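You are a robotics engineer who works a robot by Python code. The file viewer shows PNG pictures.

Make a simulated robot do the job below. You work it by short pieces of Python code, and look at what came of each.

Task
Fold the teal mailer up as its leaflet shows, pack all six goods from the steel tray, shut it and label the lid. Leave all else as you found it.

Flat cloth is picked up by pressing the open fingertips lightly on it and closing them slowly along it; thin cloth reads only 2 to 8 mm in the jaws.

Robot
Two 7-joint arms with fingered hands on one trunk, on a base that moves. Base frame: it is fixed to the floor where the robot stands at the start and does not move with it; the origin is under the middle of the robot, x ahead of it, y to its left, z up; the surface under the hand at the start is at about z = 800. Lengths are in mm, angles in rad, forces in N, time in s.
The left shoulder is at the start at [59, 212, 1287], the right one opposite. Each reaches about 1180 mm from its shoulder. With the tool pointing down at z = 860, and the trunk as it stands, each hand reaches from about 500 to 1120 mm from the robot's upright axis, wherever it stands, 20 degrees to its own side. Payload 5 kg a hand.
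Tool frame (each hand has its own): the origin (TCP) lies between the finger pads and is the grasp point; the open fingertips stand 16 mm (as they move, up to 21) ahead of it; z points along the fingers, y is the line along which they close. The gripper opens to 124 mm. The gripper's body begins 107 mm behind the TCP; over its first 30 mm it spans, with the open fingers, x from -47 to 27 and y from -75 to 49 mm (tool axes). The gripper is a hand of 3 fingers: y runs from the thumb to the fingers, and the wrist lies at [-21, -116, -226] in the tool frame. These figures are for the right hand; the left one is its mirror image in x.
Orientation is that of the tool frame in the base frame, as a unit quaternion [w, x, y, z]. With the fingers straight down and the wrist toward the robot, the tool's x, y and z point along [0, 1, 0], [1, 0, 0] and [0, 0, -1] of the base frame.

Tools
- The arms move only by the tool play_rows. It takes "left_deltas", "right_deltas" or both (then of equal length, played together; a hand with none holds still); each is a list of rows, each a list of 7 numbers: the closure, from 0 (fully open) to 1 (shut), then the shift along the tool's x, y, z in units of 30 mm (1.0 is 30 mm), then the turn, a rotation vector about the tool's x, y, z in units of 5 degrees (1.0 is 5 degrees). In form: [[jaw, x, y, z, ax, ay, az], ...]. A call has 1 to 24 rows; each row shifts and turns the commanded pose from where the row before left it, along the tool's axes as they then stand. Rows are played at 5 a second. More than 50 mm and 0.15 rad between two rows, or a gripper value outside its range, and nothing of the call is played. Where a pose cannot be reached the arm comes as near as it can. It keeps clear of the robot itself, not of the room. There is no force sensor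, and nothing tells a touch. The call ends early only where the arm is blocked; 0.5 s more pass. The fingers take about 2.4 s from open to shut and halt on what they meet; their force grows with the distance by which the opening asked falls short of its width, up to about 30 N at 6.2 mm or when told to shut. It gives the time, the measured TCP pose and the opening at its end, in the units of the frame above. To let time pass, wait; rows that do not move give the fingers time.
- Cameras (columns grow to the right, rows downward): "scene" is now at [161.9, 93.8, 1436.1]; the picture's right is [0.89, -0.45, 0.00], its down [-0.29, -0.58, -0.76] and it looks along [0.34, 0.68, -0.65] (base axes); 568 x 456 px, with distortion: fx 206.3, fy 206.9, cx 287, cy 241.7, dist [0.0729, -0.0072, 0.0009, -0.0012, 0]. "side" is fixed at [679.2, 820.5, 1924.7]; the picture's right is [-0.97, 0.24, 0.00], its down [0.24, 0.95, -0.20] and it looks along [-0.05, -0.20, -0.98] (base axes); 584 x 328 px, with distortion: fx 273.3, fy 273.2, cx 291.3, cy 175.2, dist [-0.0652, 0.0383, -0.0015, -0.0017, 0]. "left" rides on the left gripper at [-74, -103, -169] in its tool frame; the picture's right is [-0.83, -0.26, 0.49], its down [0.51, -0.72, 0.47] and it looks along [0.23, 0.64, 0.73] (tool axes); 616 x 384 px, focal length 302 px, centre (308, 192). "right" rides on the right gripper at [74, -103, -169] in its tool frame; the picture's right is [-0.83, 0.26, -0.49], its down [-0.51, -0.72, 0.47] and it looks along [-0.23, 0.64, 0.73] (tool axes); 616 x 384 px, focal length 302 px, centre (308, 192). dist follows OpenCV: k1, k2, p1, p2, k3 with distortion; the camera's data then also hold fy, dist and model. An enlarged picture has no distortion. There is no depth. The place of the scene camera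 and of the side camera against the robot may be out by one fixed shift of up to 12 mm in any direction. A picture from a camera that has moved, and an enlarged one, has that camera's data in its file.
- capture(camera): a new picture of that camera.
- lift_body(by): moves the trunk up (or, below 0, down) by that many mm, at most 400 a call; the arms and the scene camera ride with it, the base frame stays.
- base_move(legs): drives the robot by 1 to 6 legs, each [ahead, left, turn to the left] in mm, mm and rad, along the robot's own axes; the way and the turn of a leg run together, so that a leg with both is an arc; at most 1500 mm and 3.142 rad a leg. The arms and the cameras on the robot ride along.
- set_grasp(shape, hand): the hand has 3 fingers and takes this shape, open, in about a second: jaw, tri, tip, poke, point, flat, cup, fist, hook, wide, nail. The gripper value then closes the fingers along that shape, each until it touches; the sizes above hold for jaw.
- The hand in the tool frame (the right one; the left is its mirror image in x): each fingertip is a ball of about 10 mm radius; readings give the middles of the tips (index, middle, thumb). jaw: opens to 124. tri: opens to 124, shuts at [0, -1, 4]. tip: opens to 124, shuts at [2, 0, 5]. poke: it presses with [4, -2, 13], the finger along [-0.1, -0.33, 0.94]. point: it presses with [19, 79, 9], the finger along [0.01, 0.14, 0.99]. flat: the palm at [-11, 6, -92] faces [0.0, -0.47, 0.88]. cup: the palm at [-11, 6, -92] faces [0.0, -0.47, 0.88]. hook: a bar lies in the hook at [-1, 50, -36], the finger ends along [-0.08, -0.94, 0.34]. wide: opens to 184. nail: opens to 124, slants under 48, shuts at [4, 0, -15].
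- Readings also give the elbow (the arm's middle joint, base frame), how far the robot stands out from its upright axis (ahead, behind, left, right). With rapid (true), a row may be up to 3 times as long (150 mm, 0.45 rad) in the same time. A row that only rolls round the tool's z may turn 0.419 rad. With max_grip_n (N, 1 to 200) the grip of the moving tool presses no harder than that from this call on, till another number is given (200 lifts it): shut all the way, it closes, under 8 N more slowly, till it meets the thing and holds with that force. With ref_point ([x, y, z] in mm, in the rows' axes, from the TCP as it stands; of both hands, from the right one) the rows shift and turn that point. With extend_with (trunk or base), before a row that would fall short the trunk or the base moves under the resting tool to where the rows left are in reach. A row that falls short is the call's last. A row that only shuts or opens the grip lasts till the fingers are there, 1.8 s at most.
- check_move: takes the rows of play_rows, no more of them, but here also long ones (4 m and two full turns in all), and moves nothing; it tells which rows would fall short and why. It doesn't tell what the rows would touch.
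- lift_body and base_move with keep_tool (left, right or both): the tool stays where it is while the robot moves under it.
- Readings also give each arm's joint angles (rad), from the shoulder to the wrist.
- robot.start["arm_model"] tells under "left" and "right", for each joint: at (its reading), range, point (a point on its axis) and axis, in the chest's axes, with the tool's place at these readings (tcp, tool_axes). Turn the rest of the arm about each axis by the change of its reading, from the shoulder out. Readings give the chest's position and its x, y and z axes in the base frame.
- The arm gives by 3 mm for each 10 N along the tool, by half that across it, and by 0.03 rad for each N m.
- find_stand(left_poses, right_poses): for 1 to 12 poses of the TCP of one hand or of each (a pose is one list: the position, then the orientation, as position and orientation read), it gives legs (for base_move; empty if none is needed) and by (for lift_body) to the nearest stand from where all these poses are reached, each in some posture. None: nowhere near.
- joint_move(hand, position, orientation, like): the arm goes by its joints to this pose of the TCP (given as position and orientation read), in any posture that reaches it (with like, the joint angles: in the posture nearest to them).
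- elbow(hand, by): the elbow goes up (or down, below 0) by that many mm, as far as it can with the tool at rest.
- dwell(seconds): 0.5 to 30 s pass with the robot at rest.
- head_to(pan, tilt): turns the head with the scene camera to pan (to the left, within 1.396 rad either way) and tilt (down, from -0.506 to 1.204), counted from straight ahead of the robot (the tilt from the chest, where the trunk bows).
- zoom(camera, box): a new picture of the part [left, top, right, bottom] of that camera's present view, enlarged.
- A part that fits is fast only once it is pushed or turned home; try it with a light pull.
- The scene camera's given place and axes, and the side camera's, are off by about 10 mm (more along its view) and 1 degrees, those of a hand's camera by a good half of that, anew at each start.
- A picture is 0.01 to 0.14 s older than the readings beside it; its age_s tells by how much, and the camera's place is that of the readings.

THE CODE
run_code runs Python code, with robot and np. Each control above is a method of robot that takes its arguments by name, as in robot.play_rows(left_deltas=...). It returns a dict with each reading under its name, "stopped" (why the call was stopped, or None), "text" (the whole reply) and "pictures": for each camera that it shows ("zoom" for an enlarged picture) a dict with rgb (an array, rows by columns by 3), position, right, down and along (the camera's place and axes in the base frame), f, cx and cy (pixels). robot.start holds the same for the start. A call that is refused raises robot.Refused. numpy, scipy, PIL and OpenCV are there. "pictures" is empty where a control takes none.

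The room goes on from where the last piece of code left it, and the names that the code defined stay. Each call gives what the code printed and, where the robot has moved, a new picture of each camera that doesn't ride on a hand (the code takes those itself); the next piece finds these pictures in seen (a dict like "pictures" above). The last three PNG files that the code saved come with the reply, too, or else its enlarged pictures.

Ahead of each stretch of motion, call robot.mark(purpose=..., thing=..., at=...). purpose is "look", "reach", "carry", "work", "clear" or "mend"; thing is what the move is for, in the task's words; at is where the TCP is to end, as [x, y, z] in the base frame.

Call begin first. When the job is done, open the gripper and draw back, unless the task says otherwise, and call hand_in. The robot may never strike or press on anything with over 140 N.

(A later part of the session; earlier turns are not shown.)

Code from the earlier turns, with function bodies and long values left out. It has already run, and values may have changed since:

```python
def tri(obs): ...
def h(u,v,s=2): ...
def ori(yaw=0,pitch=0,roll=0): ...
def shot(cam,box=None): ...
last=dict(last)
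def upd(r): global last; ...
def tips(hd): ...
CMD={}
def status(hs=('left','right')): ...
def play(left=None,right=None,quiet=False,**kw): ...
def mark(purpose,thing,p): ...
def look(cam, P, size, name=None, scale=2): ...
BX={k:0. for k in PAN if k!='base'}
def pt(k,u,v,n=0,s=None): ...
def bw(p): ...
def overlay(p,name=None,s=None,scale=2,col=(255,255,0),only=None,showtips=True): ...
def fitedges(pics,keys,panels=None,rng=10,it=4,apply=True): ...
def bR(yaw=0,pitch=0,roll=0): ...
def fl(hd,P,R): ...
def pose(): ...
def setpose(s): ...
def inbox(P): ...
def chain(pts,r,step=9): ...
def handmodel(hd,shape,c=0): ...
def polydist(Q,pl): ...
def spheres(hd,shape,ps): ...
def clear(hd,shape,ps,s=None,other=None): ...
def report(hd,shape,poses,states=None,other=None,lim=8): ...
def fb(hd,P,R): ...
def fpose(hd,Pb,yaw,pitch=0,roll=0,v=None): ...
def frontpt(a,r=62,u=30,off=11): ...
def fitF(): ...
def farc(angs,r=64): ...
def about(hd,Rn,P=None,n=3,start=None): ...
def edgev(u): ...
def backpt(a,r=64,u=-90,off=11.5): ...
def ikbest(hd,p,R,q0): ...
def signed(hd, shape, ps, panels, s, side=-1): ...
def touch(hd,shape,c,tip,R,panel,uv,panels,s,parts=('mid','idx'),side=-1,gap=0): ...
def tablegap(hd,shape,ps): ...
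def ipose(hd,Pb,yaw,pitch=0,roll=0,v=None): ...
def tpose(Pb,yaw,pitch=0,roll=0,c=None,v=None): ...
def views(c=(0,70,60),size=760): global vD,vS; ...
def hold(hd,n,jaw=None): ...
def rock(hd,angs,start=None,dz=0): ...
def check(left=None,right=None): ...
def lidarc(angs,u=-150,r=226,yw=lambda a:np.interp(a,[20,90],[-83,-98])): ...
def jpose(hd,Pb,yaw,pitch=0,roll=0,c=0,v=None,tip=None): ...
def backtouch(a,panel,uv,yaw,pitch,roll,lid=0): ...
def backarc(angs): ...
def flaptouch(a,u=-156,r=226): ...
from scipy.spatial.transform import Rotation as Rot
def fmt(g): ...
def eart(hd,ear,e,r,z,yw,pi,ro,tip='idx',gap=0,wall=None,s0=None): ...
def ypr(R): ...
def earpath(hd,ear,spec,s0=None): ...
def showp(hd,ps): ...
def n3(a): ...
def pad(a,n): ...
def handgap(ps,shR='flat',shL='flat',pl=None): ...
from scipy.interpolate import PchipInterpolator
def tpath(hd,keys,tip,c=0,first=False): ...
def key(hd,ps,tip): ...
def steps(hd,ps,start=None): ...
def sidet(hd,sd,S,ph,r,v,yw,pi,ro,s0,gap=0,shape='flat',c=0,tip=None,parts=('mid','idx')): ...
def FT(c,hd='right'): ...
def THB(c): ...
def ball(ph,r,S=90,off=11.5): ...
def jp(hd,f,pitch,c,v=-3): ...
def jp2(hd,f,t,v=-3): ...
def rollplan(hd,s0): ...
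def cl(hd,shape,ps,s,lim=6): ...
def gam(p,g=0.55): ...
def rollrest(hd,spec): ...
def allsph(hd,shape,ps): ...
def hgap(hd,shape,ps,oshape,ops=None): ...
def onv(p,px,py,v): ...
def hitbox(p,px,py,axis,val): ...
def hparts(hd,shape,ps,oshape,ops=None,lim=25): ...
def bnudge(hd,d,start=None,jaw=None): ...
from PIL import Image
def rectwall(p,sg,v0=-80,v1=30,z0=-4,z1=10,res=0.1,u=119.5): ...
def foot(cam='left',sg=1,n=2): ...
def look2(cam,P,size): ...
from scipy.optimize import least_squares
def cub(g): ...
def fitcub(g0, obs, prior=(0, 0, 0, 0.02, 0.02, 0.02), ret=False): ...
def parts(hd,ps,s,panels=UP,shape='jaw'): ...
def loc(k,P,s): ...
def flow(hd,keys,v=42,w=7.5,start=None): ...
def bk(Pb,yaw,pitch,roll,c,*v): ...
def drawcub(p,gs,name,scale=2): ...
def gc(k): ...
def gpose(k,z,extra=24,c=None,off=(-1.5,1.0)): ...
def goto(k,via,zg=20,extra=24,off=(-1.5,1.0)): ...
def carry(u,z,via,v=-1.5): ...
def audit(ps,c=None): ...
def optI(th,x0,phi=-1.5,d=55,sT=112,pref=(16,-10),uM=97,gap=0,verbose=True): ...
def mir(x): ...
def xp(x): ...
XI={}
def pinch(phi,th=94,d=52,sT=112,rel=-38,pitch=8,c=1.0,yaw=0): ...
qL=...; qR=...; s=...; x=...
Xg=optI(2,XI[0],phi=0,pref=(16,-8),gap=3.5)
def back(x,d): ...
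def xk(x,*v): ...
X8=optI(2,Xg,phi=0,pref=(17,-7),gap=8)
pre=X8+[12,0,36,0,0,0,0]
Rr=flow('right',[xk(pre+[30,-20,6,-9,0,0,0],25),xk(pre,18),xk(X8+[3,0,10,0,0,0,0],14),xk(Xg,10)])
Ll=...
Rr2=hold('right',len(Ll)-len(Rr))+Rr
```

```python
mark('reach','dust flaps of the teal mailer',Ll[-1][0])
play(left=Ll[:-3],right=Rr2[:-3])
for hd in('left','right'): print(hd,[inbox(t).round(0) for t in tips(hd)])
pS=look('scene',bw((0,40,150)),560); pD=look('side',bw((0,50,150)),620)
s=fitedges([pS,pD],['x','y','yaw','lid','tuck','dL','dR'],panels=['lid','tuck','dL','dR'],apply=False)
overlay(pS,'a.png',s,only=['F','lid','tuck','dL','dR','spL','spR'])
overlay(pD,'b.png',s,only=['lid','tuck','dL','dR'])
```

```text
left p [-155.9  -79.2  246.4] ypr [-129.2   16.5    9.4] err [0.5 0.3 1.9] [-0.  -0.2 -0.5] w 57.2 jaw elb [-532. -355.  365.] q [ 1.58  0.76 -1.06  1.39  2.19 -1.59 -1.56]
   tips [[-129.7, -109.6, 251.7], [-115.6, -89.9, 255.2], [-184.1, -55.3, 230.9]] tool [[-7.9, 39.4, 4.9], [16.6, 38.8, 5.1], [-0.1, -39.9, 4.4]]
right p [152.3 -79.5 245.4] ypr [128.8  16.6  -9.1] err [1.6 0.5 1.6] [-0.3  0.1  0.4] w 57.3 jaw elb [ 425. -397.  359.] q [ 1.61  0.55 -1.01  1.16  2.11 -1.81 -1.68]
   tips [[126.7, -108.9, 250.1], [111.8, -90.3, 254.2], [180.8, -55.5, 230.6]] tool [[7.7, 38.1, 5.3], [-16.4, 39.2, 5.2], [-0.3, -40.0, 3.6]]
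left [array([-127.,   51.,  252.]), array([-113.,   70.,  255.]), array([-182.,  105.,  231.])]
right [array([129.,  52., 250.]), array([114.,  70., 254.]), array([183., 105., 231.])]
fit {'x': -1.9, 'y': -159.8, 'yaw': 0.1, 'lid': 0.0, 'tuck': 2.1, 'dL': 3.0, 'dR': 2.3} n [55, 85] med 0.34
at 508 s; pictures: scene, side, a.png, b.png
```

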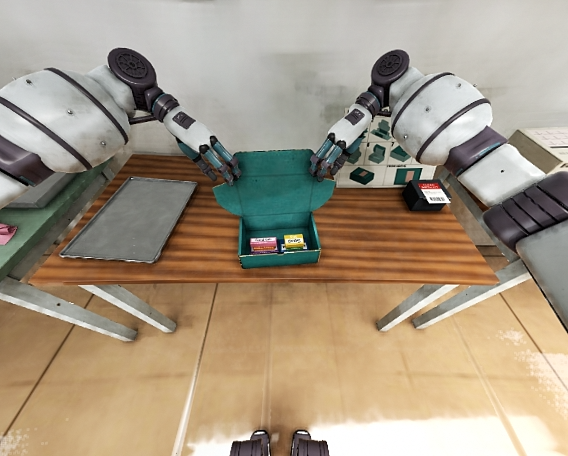

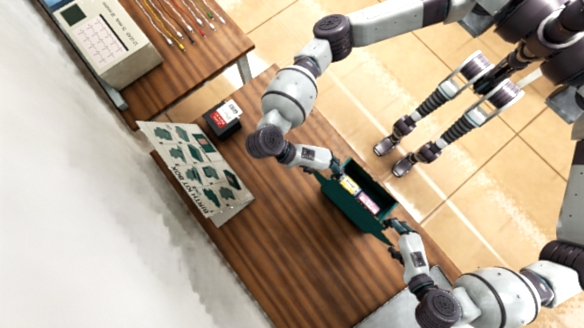

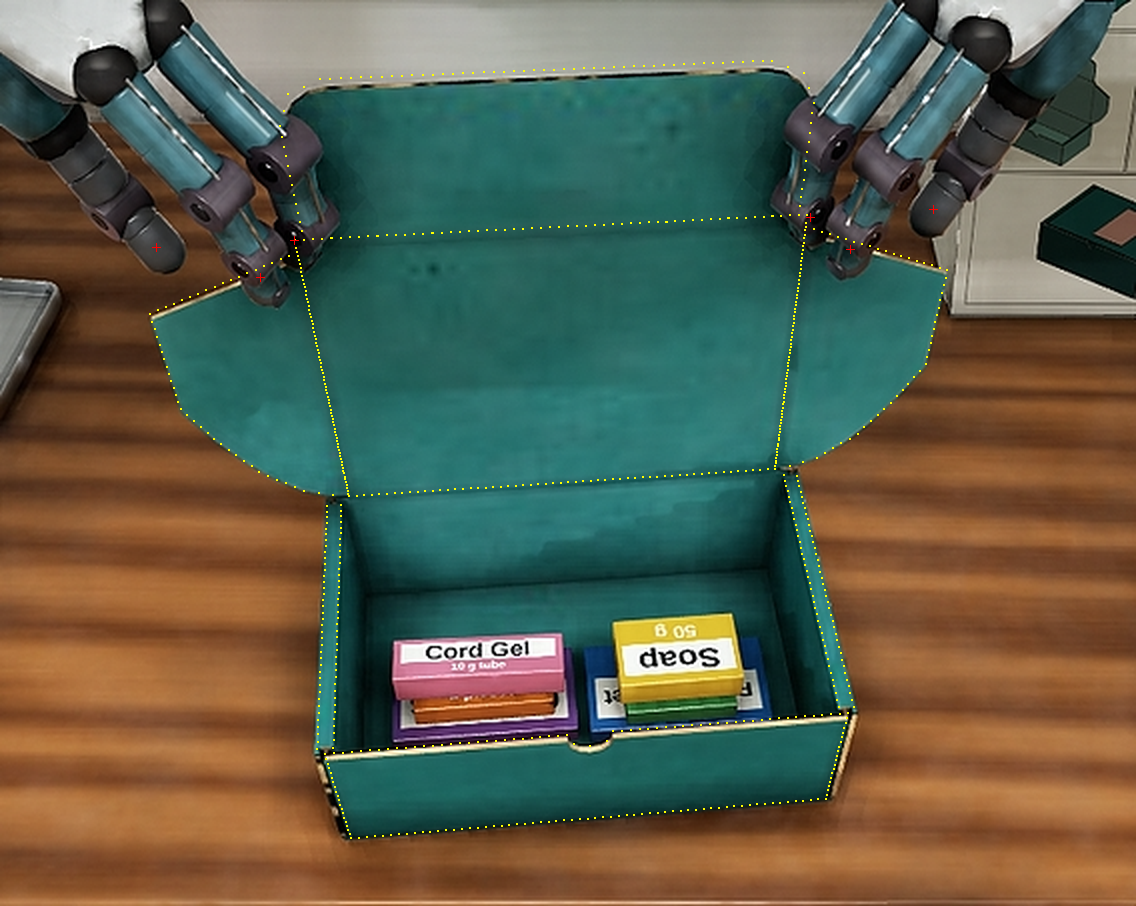

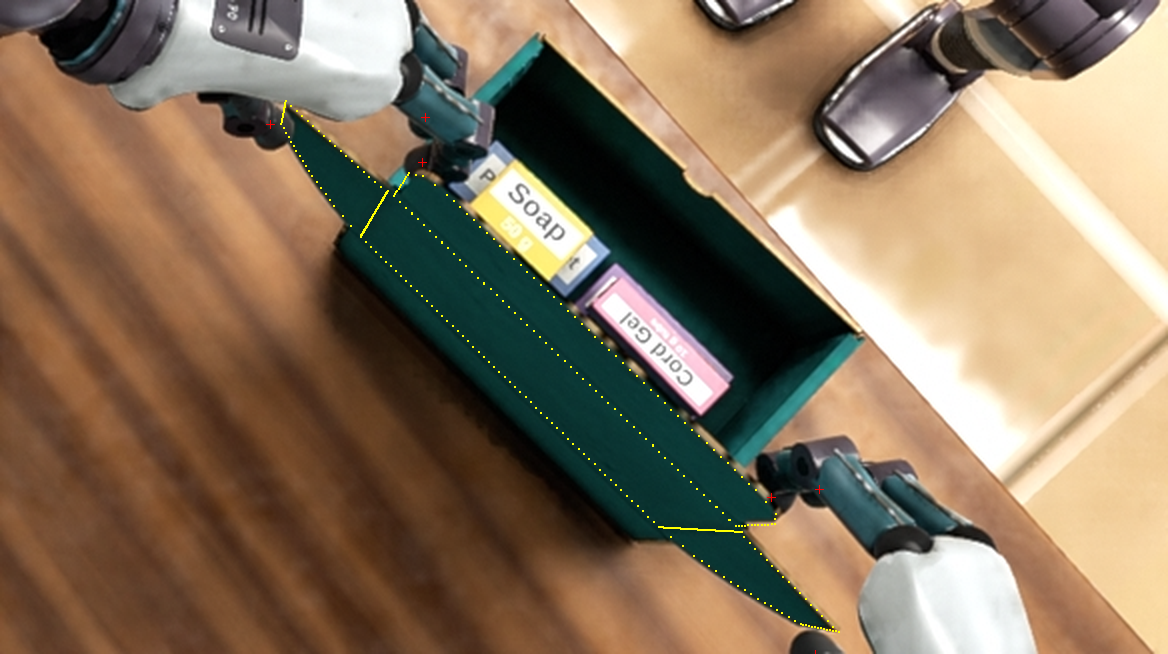

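```python
BX.update(x=-2.1,y=-160.1,yaw=0,tuck=2.5)
fI=PchipInterpolator(sorted(XI),np.array([XI[k] for k in sorted(XI)]),axis=0)
def both(xs,cfix=None):
    R=[xp(x) for x in xs]; L=[xp(mir(x)) for x in xs]
    if cfix is not None: R=[(p,Q,cfix) for p,Q,c in R]; L=[(p,Q,cfix) for p,Q,c in L]
    return L,R
Lf,Rf=both([fI(t) for t in (3,10,17,24,31,38,45)],0.56)
play(left=Ll[-3:],right=Rr2[-3:],quiet=True)
mark('work','dust flaps of the teal mailer',Lf[-1][0])
play(left=Lf,right=Rf)
pS=look('scene',bw((0,40,150)),560); pD=look('side',bw((0,50,150)),620)
BX.update(dL=43,dR=43,lid=-1)
s=fitedges([pS,pD],['x','y','yaw','lid','tuck','dL','dR'],panels=['F','lid','tuck','dL','dR'],apply=False)
overlay(pS,'a.png',s,only=['F','lid','tuck','dL','dR','spL','spR'])
overlay(pD,'b.png',s,only=['lid','tuck','dL','dR'])
```

```text
left p [-129.8 -100.   214.4] ypr [-86.   19.5  15.6] err [ 2.1 -1.7  2.8] [ 0.3 -0.1 -0.2] w 55.5 jaw elb [-635. -457.  365.] q [ 1.43  1.05 -1.11  1.9   1.79 -0.7  -0.86]
   tips [[-92.2, -103.7, 220.2], [-96.6, -82.4, 226.4], [-164.6, -101.8, 198.4]] tool [[-8.0, 37.1, 5.0], [14.6, 36.4, 4.2], [-0.4, -38.1, 3.5]]
right p [128.2 -99.4 212.7] ypr [ 85.8  18.8 -15.1] err [ 0.4 -1.1  1.1] [-0.2 -0.5  0.2] w 55.9 jaw elb [ 529. -528.  314.] q [ 1.37  0.86 -0.95  1.73  1.87 -0.97 -1.08]
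   tips [[91.1, -102.2, 218.9], [94.5, -80.8, 225.1], [162.5, -101.4, 198.4]] tool [[6.9, 36.8, 4.4], [-15.7, 37.1, 3.8], [0.1, -37.1, 2.5]]
fit {'x': -2.3, 'y': -159.9, 'yaw': 0.1, 'lid': -0.1, 'tuck': 1.5, 'dL': 46.2, 'dR': 44.0} n [103, 88] med 0.34
at 511 s; pictures: scene, side, a.png, b.png
```

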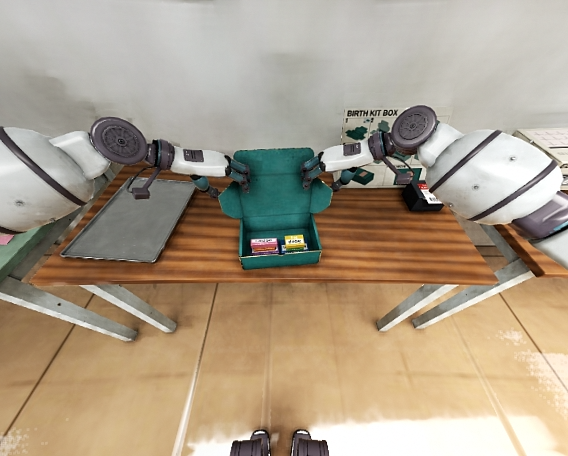

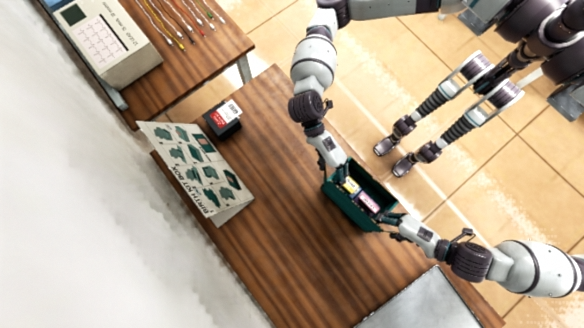

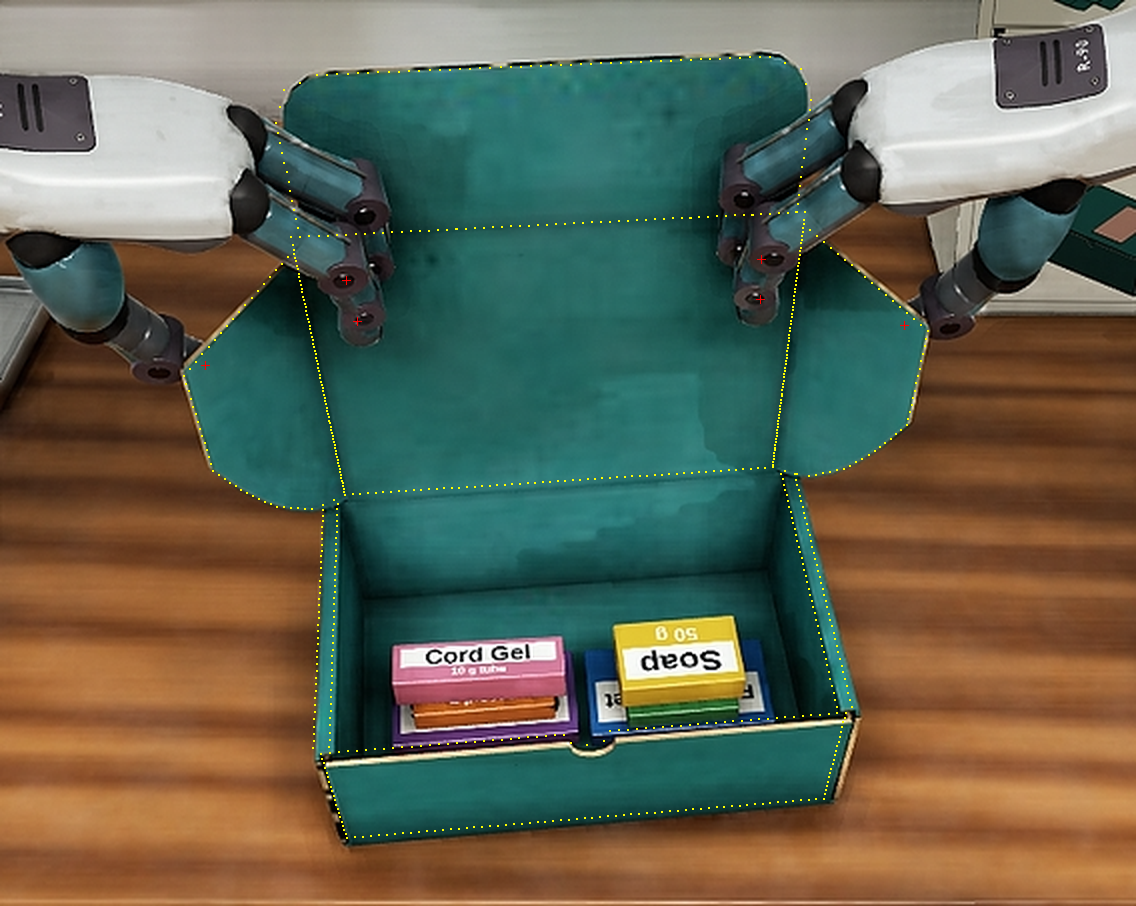

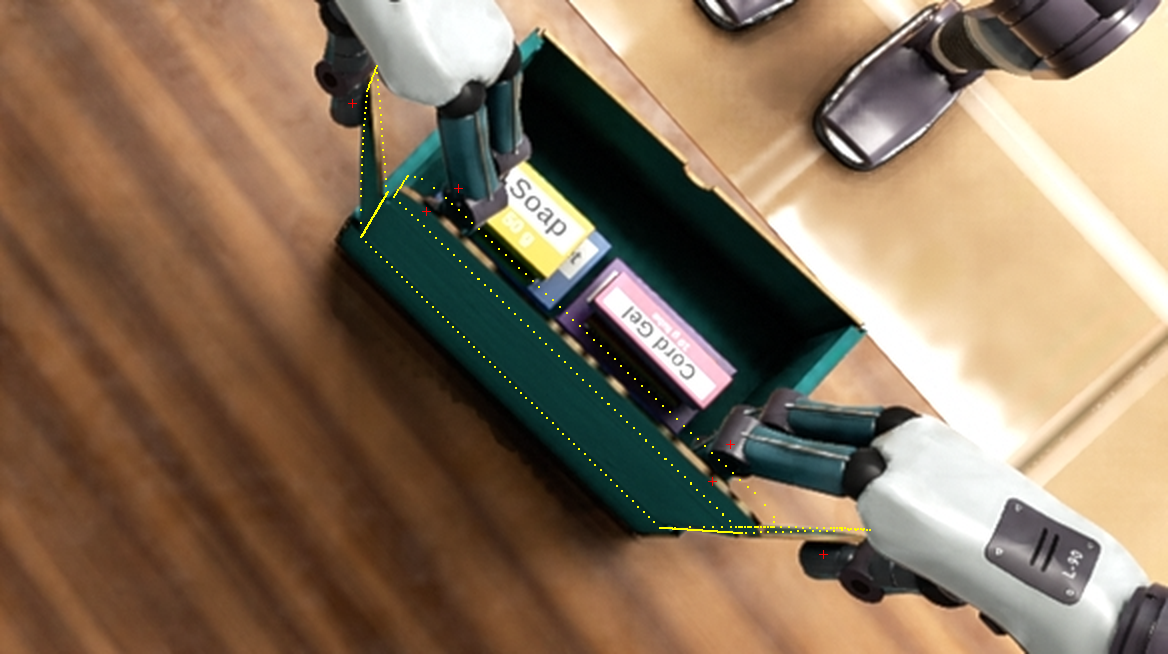

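```python
def thumbpose(th,yaw,pitch,roll,c,d=54,sT=112,phi=-1.5):
    s={**BX,'dR':th,'dL':th,'lid':phi}
    R=bR(yaw,pitch,roll); T=pt('dR',117+d,163+sT,-11.5,s); p=T-R@THB(min(c,0.98))
    return np.r_[inbox(p),yaw,pitch,roll,c],s
xs=[fI(t) for t in (52,59,66,73)]; ss=[{'dR':t,'dL':t,'lid':-1.5} for t in (52,59,66,73)]
for x in xs: x[6]=0.56
xs[2][6]=0.59; xs[3][6]=0.59
for th,yw,pi_,ro,c in [(79,67,19,-28,0.62),(84,73,16,-31,0.66),(88,80,13,-33,0.72),(91,87,10,-35,0.78),(93,92,8,-36,0.84),(94,94,8,-36,0.90),(94,94,8,-36,0.96),(94,94,8,-36,1.0)]:
    x,s=thumbpose(th,yw,pi_,ro,c); xs.append(x); ss.append(s)
Lf,Rf=both(xs)
for p,s in zip(Rf,ss): print(inbox(p[0]).round(1),cl('right','jaw',p,{**BX,**s},7))
print(steps('right',Rf),check(left=Lf,right=Rf),min(hgap('right','jaw',r,'jaw',l) for l,r in zip(Lf,Rf)))
```

```text
[126.6  59.1 212. ] {'th-dR': 0.1, 'mid-lid': -0.8, 'mid-tuck': 4.6}
[122.9  56.7 212.4] {'th-dR': 0.4, 'mid-lid': -1.0, 'mid-tuck': 4.3}
[119.   54.8 212.6] {'th-dR': -0.3, 'mid-lid': -0.9, 'mid-tuck': 4.3}
[114.8  53.2 212.8] {'th-dR': 0.1, 'mid-lid': -1.1, 'mid-tuck': 3.8}
[109.1  50.7 211.4] {'th-dR': -0.9, 'mid-lid': 2.5}
[105.1  45.3 209.1] {'th-dR': -1.1}
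[103.7  40.  206.7] {'th-dR': -1.4}
[103.9  35.9 204.7] {'th-dR': -1.6}
[105.5  33.6 203.3] {'th-dR': -1.8}
[108.3  33.  202.8] {'th-dR': -2.0}
[111.9  33.2 202.3] {'idx-dR': 2.4, 'th-dR': -2.0, 'mid-dR': 3.2}
[113.1  33.3 202.1] {'idx-dR': -1.2, 'th-dR': -3.3, 'mid-dR': -0.5}
[(4, 6.1), (4, 6.2), (4, 6.2), (4, 6.3), (6, 3.6), (7, 6.6), (6, 7.4), (5, 7.5), (3, 5.3), (3, 2.0), (4, 0.0), (1, 0.0)] True 76.3
at 511 s; pictures: scene, side
```

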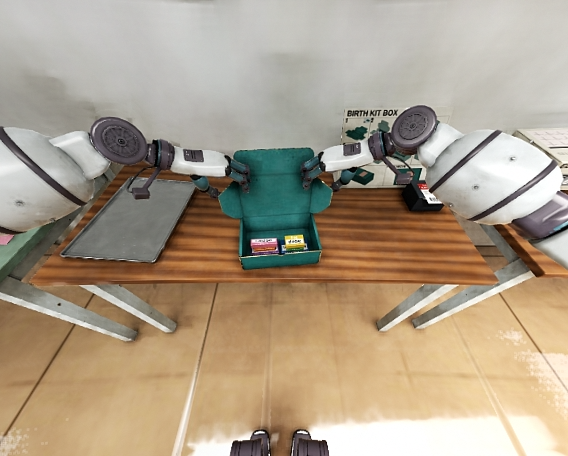

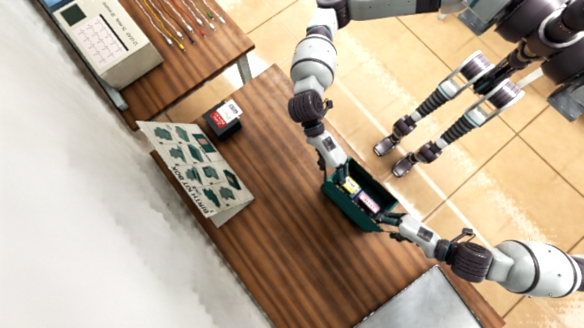

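```python
play(left=Lf[:8],right=Rf[:8],max_grip_n=14)
for hd in('left','right'): print(hd,[inbox(t).round(0) for t in tips(hd)])
pS=look('scene',bw((0,40,150)),560); pD=look('side',bw((0,50,150)),620)
BX.update(dL=90,dR=90,lid=-1)
s=fitedges([pS,pD],['x','y','yaw','lid','tuck','dL','dR'],panels=['F','lid','tuck','dL','dR'],rng=14,apply=False)
overlay(pS,'a.png',s,only=['F','lid','tuck','dL','dR','spL','spR'])
overlay(pD,'b.png',s,only=['lid','tuck','dL','dR'])
```

```text
left p [-106.  -125.1  205.8] ypr [-86.8  10.4  35. ] err [-0.1 -0.9  1.1] [ 0.1 -0.4  0.2] w 32.1 jaw elb [-640. -457.  378.] q [ 1.49  1.07 -1.27  2.15  1.01 -0.62 -0.37]
   tips [[-86.5, -129.1, 202.5], [-81.3, -108.7, 216.2], [-122.3, -126.3, 201.1]] tool [[-8.0, 18.4, 2.6], [15.5, 27.1, 4.0], [-1.2, -16.9, 1.2]]
right p [  99.9 -126.5  204.3] ypr [ 87.1   9.8 -35.1] err [-1.9 -2.3 -0.4] [ 0.1 -0.2  0.1] w 31.7 jaw elb [ 558. -555.  344.] q [ 1.42  0.96 -1.13  2.02  1.37 -0.68 -0.85]
   tips [[80.1, -130.8, 201.4], [78.1, -111.8, 214.5], [115.5, -127.3, 200.2]] tool [[7.9, 18.8, 2.0], [-14.7, 23.9, 2.7], [0.8, -16.1, 1.1]]
left [array([-84.,  31., 203.]), array([-79.,  51., 216.]), array([-120.,   34.,  201.])]
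right [array([ 82.,  29., 201.]), array([ 80.,  48., 215.]), array([118.,  33., 200.])]
fit {'x': 2.1, 'y': -167.5, 'yaw': 0.6, 'lid': 0.1, 'tuck': -0.7, 'dL': 77.6, 'dR': 89.2} n [141, 89] med 0.33
at 515 s; pictures: scene, side, a.png, b.png
```

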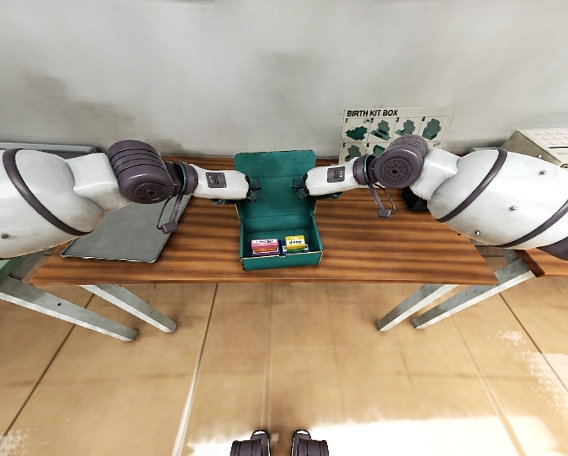

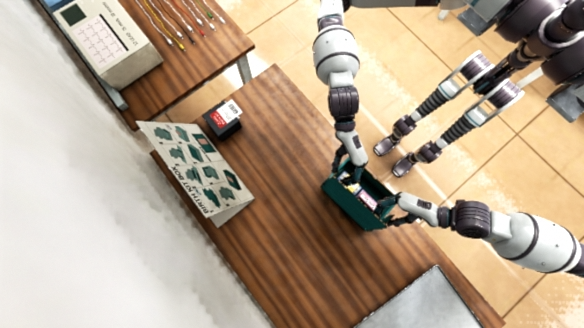

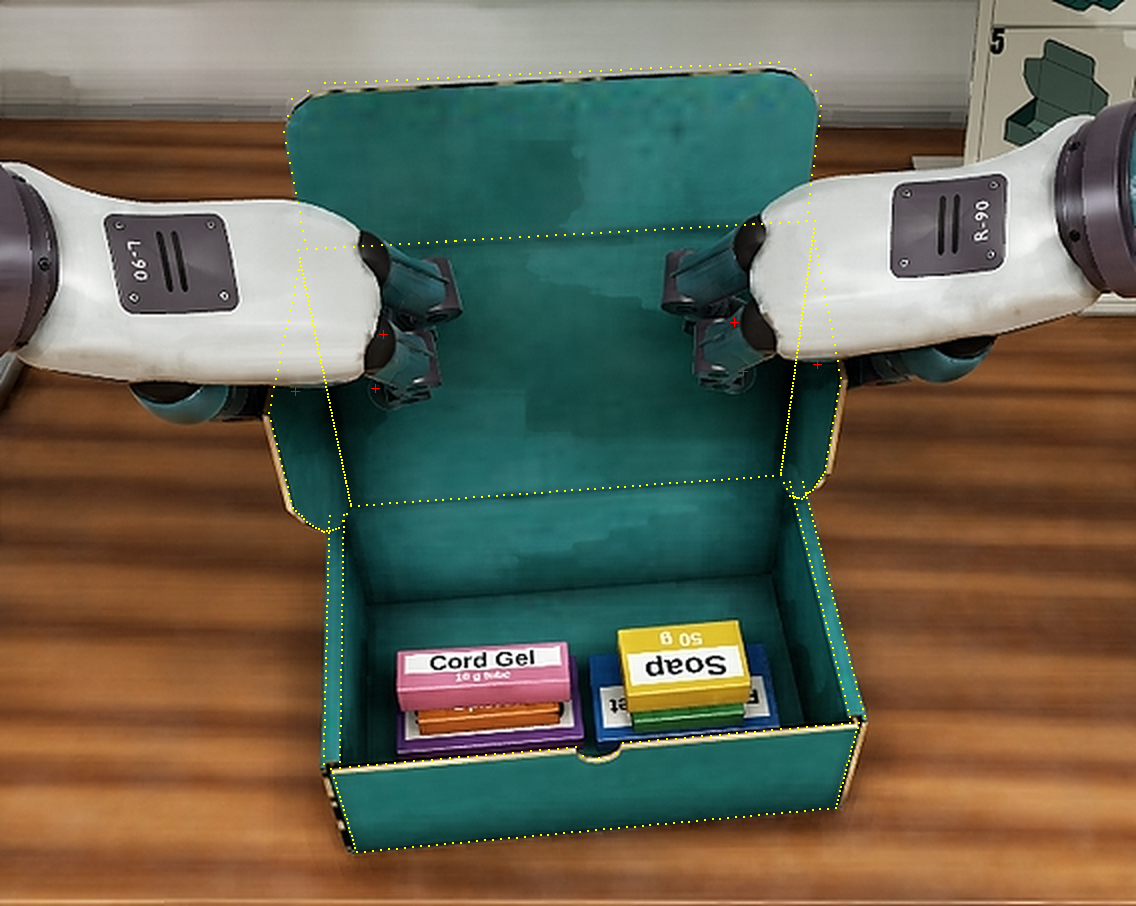

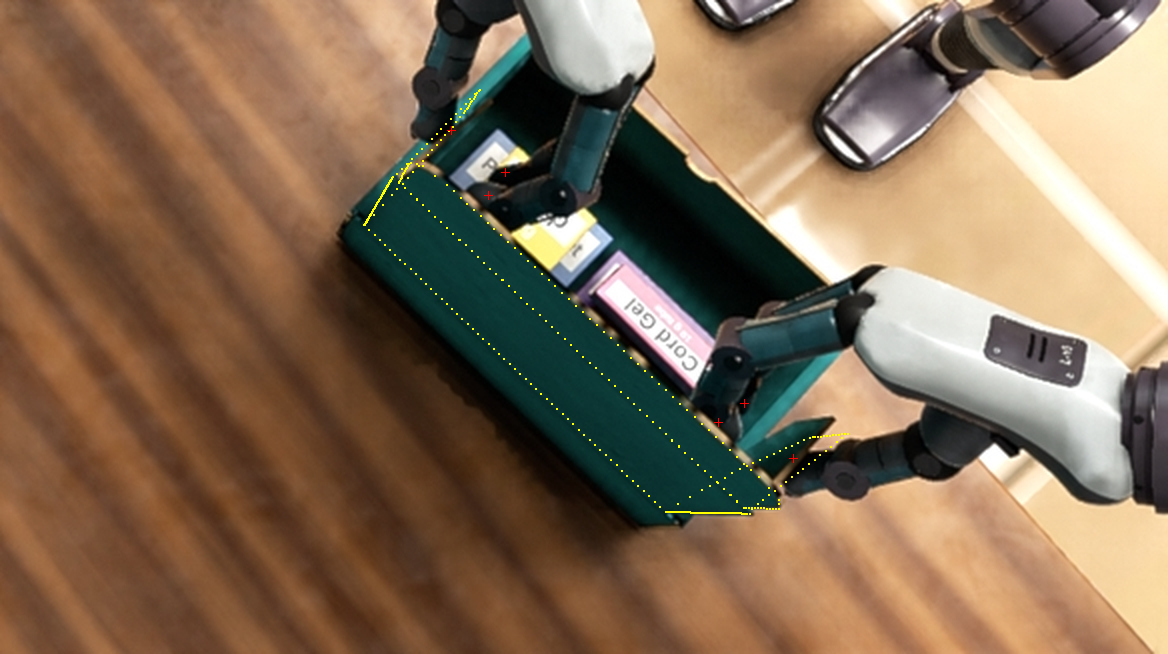

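```python
pl=shot('left'); pr=shot('right')
a=overlay(gam(pl,0.7),None,s,only=['lid','tuck','dL','spL']); b=overlay(gam(pr,0.7),None,s,only=['lid','tuck','dR','spR'])
Image.fromarray(a).save('a.png'); Image.fromarray(b).save('b.png')
r=robot.capture(camera='side'); print({k:v for k,v in r.items() if 'finger' in k or 'width' in k or k=='clock'})
```

```text
{}
at 515 s; pictures: a.png, b.png
```

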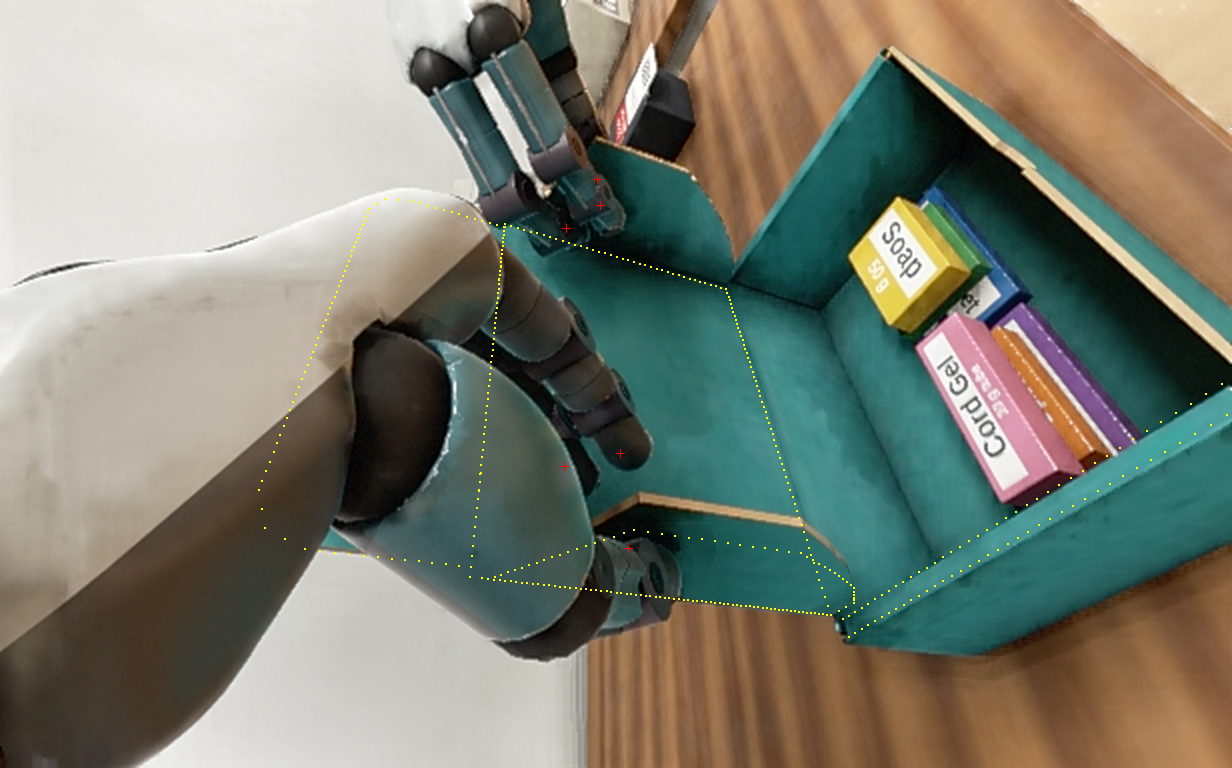

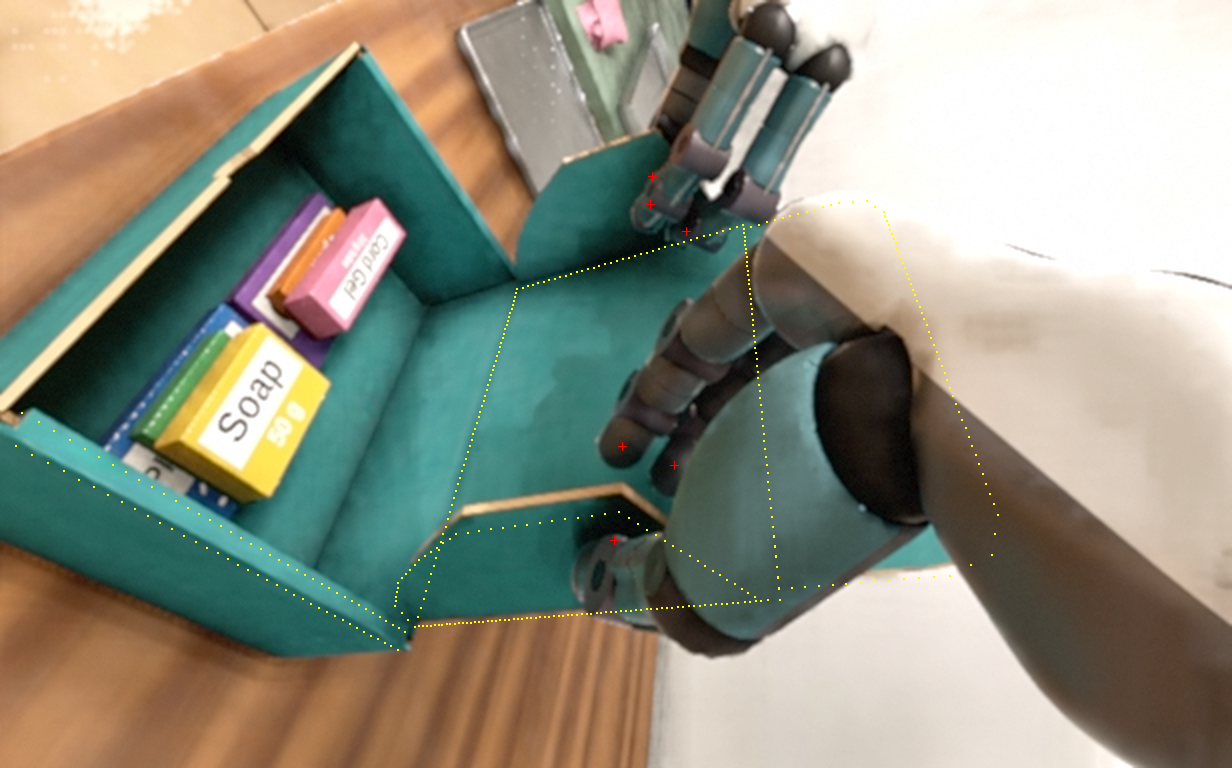

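```python
BX.update(x=s['x'],y=s['y'],yaw=s['yaw'])
T=lambda *o: (lambda r:(inbox(r[0]).round(1),np.round(r[1],1)))(tri([(p,*h(u,v)) for p,u,v in o]))
print('L top',T((pl,640,497),(pS,265,418),(pD,832,419)))
print('L low',T((pl,801,521),(pS,284,510),(pr,566,161)))
print('R top',T((pr,621,488),(pS,846,372),(pl,597,140)))
print('R low',T((pr,461,511),(pS,830,474),(pl,692,175)))
print('front L',T((pr,358,46),(pS,327,768),(pD,868,324)))
print('front R',T((pl,888,49),(pS,864,718)))
print('hinge L',T((pl,838,618),(pr,516,277)))
print('hinge R',T((pl,733,279),(pr,412,628)))
print('thumb L',T((pD,800,482),(pl,632,558)),'thumb R',T((pD,427,127),(pr,610,545)))
for hd in('left','right'): print(hd,[inbox(t).round(0) for t in tips(hd)])
```

```text
L top (array([-127.1,   14.6,  211. ]), array([3.1, 6.7, 4.8]))
L low (array([-129.4,   12.6,  156.7]), array([5.4, 6.4, 4.3]))
R top (array([115.2,  15.4, 212.8]), array([4.2, 5.4, 3.8]))
R low (array([114.4,  13.6, 153.2]), array([4.7, 6.3, 4.5]))
front L (array([-128.8,  -80.8,   80.7]), array([1.5, 1.8, 1.9]))
front R (array([127.4, -81.5,  80.4]), array([2.4, 2.4]))
hinge L (array([-121.4,   77.3,   85.3]), array([0.2, 0.2]))
hinge R (array([119.4,  77.7,  83.4]), array([2.9, 2.9]))
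thumb L (array([-130.1,   46.7,  199.7]), array([4.7, 4.7])) thumb R (array([119.4,  43.1, 197.4]), array([5.7, 5.7]))
left [array([-88.,  39., 203.]), array([-83.,  60., 216.]), array([-124.,   43.,  201.])]
right [array([ 78.,  36., 201.]), array([ 77.,  55., 215.]), array([114.,  39., 200.])]
at 515 s; pictures: none, as the robot has not moved
```

```python
upd(robot.dwell(seconds=0.5)); status()
for hd in('left','right'): print(hd,[inbox(t).round(0) for t in tips(hd)])
pS=look('scene',bw((0,40,150)),560); pD=look('side',bw((0,50,150)),620); pl=shot('left'); pr=shot('right')
BX.update(dL=88,dR=95)
s=fitedges([pS,pD],['x','y','yaw','lid','tuck','dL','dR'],panels=['F','lid','tuck','dL','dR'],rng=14,apply=False)
overlay(pS,'a.png',s,only=['F','lid','tuck','dL','dR','spL','spR'])
overlay(pD,'b.png',s,only=['lid','tuck','dL','dR'])
a=overlay(gam(pl,0.7),None,s,only=['lid','tuck','dL','spL']); b=overlay(gam(pr,0.7),None,s,only=['lid','tuck','dR','spR'])
Image.fromarray(np.hstack([a[300:720,400:950],b[300:720,300:850]])).save('c.png')
```

```text
left p [-105.8 -124.9  205.9] ypr [-86.9  10.6  34.9] err [ 0.2 -0.6  1.2] [-0.1 -0.6  0.1] w 27.8 jaw elb [-640. -457.  378.] q [ 1.49  1.07 -1.27  2.15  1.02 -0.62 -0.36]
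   tips [[-81.9, -126.5, 202.3], [-84.2, -108.3, 215.4], [-128.9, -124.2, 199.1]] tool [[-6.9, 22.7, 4.8], [15.6, 23.8, 4.5], [0.2, -23.9, 3.1]]
right p [  99.5 -126.5  204.1] ypr [ 86.7  10.  -35. ] err [-2.3 -2.2 -0.6] [-0.  -0.  -0.3] w 25.3 jaw elb [ 559. -557.  339.] q [ 1.41  0.96 -1.13  2.02  1.37 -0.68 -0.84]
   tips [[75.2, -128.1, 199.5], [78.0, -110.2, 213.4], [123.0, -125.1, 196.0]] tool [[7.5, 23.0, 5.4], [-15.3, 23.6, 4.3], [0.0, -24.5, 4.8]]
left [array([-84.,  42., 202.]), array([-86.,  60., 215.]), array([-131.,   45.,  199.])]
right [array([ 74.,  39., 199.]), array([ 77.,  56., 213.]), array([121.,  41., 196.])]
fit {'x': 2.3, 'y': -167.8, 'yaw': 0.7, 'lid': 0.1, 'tuck': -0.3, 'dL': 88.5, 'dR': 97.9} n [140, 106] med 0.44
at 515 s; pictures: scene, side, a.png, b.png, c.png
```

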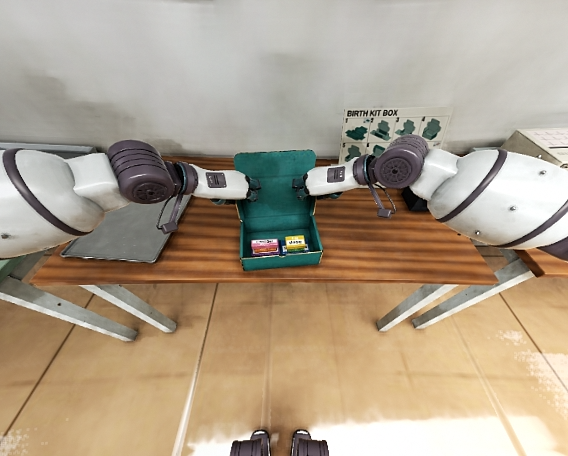

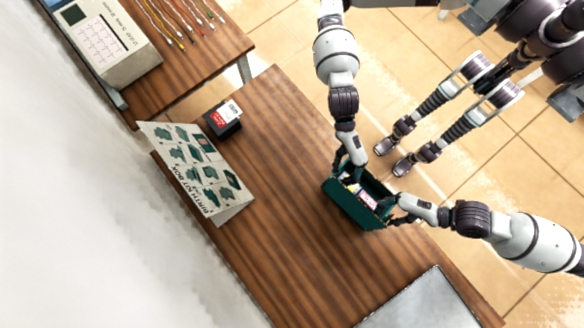

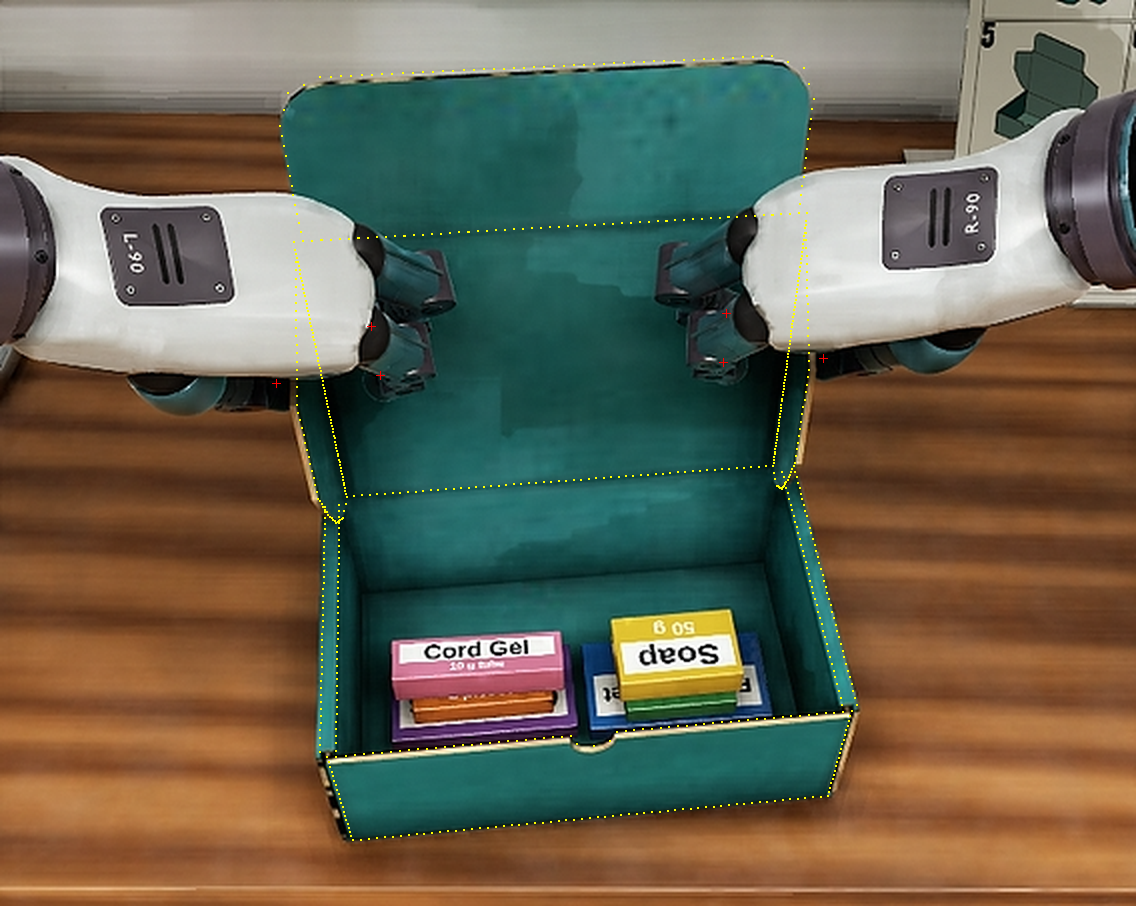

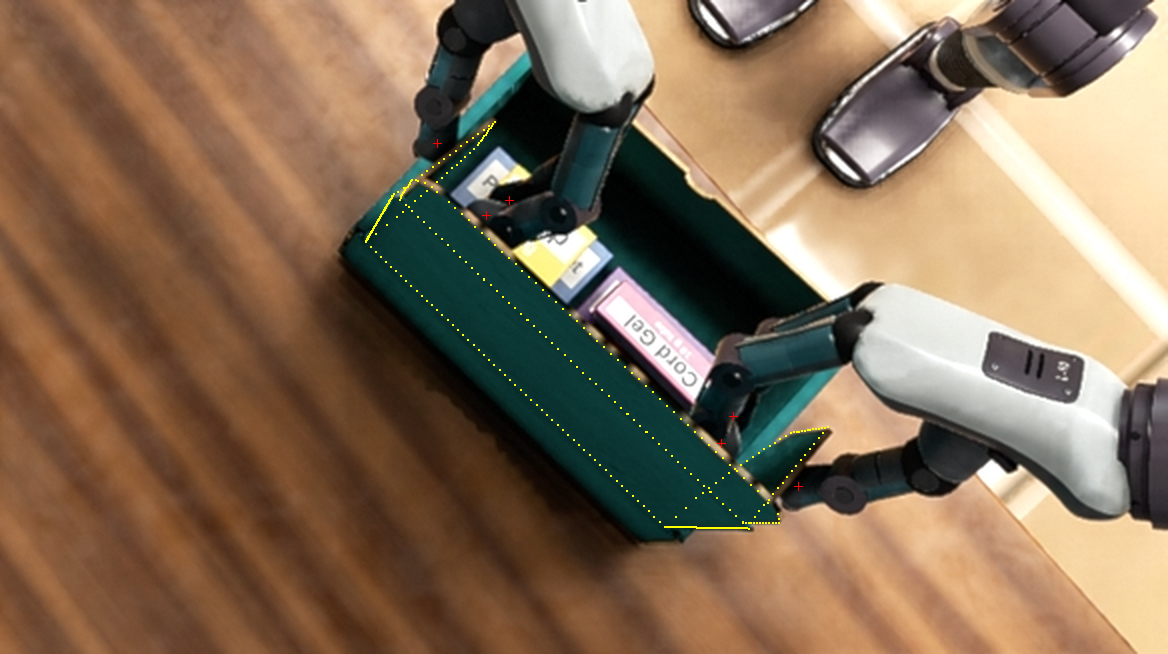

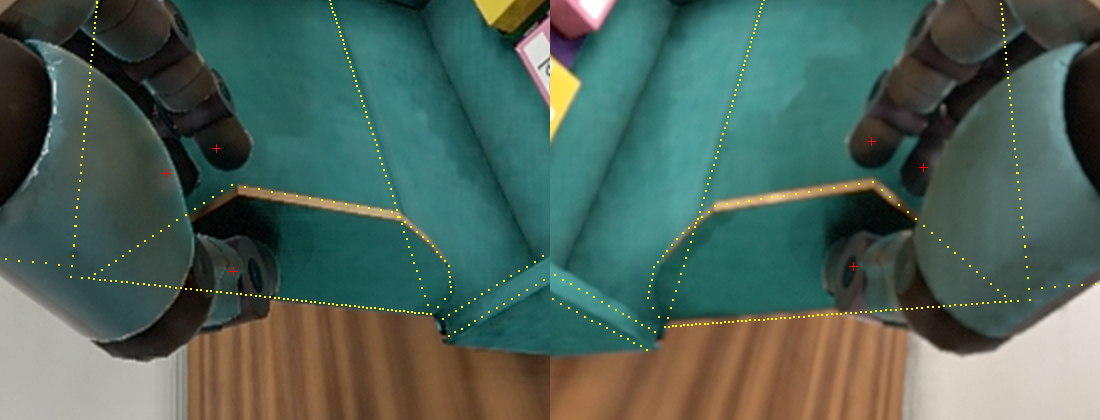

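```python
BX.update({k:s[k] for k in('x','y','yaw','lid','tuck','dL','dR')})
xs=[thumbpose(th,yw,pi_,-36,c,d=46,sT=114,phi=0)[0] for th,yw,pi_,c in [(95,91,9,0.86),(96,94,8,0.94),(96,95,8,1.0),(95,95,8,1.0),(95,95,8,1.0)]]
Lf,Rf=both(xs)
Rf=[(p+[1.5,1.5,0],R,c) for p,R,c in Rf]
print(steps('left',Lf),steps('right',Rf))
play(left=Lf,right=Rf,max_grip_n=14)
upd(robot.dwell(seconds=0.5)); status()
def survey(keys=('x','y','yaw','lid','tuck','dL','dR'),panels=('F','lid','tuck','dL','dR'),rng=12,c=(0,20,140),hands=True):
    global pS,pD,pl,pr,s
    pS=look('scene',bw(c),560); pD=look('side',bw(c),620)
    s=fitedges([pS,pD],list(keys),panels=list(panels),rng=rng,apply=False)
    overlay(pS,'a.png',s,only=['F','lid','tuck','dL','dR','spL','spR'])
    overlay(pD,'b.png',s,only=['lid','tuck','dL','dR'])
    if hands:
        pl=shot('left'); pr=shot('right')
        Image.fromarray(np.vstack([overlay(gam(pl,0.7),None,s,only=['lid','tuck','dL','dR']),overlay(gam(pr,0.7),None,s,only=['lid','tuck','dL','dR'])])).save('c.png')
BX.update(dL=95,dR=95); survey()
```

```text
[(7, 3.4), (4, 3.2), (2, 1.0), (1, 0.0), (0, 0.0)] [(7, 4.8), (4, 3.2), (2, 1.0), (1, 0.0), (0, 0.0)]
left p [-110.5 -133.5  205.1] ypr [-94.5   8.3  35.9] err [ 0.5 -2.3  2.5] [-0.1 -0.3 -0.2] w 10.2 jaw elb [-645. -462.  392.] q [ 1.54  1.09 -1.32  2.13  1.24 -0.58 -0.64]
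   tips [[-107.7, -138.1, 198.1], [-102.6, -119.5, 213.1], [-129.6, -130.9, 200.2]] tool [[-7.9, 2.1, 3.4], [15.8, 7.9, 2.9], [-0.4, -19.7, 2.3]]
right p [ 116.4 -125.4  202.7] ypr [ 95.8   8.1 -35.8] err [0.2 1.4 0.1] [-0.2  0.   0.1] w 7.2 jaw elb [ 563. -558.  345.] q [ 1.42  0.97 -1.12  1.96  1.62 -0.74 -1.18]
   tips [[113.6, -130.4, 194.7], [107.8, -112.7, 210.8], [133.9, -122.9, 197.1]] tool [[8.7, 2.1, 4.1], [-15.1, 8.3, 2.2], [1.2, -18.3, 2.9]]
left p [-110.9 -133.6  205.3] ypr [-94.4   8.3  35.9] err [ 0.2 -2.5  2.7] [-0.1 -0.3 -0.1] w 3.8 jaw elb [-645. -462.  392.] q [ 1.54  1.09 -1.32  2.13  1.24 -0.58 -0.64]
   tips [[-109.4, -138.7, 198.6], [-107.3, -118.9, 212.4], [-127.7, -131.6, 200.0]] tool [[-8.1, 0.8, 2.7], [16.0, 3.4, 3.3], [-1.1, -17.5, 2.7]]
right p [ 116.6 -125.6  203. ] ypr [ 95.7   8.1 -35.8] err [0.4 1.3 0.4] [-0.2  0.1  0. ] w 2.0 jaw elb [ 563. -558.  345.] q [ 1.42  0.97 -1.12  1.96  1.62 -0.74 -1.18]
   tips [[115.1, -129.9, 195.3], [110.9, -110.9, 210.7], [132.6, -121.9, 198.6]] tool [[8.0, 0.8, 4.0], [-16.4, 5.3, 3.2], [-0.4, -16.7, 2.9]]
fit {'x': 3.4, 'y': -171.4, 'yaw': 1.8, 'lid': 0.5, 'tuck': -1.1, 'dL': 88.9, 'dR': 86.6} n [130, 101] med 0.29
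at 517 s; pictures: scene, side, a.png, b.png, c.png
```

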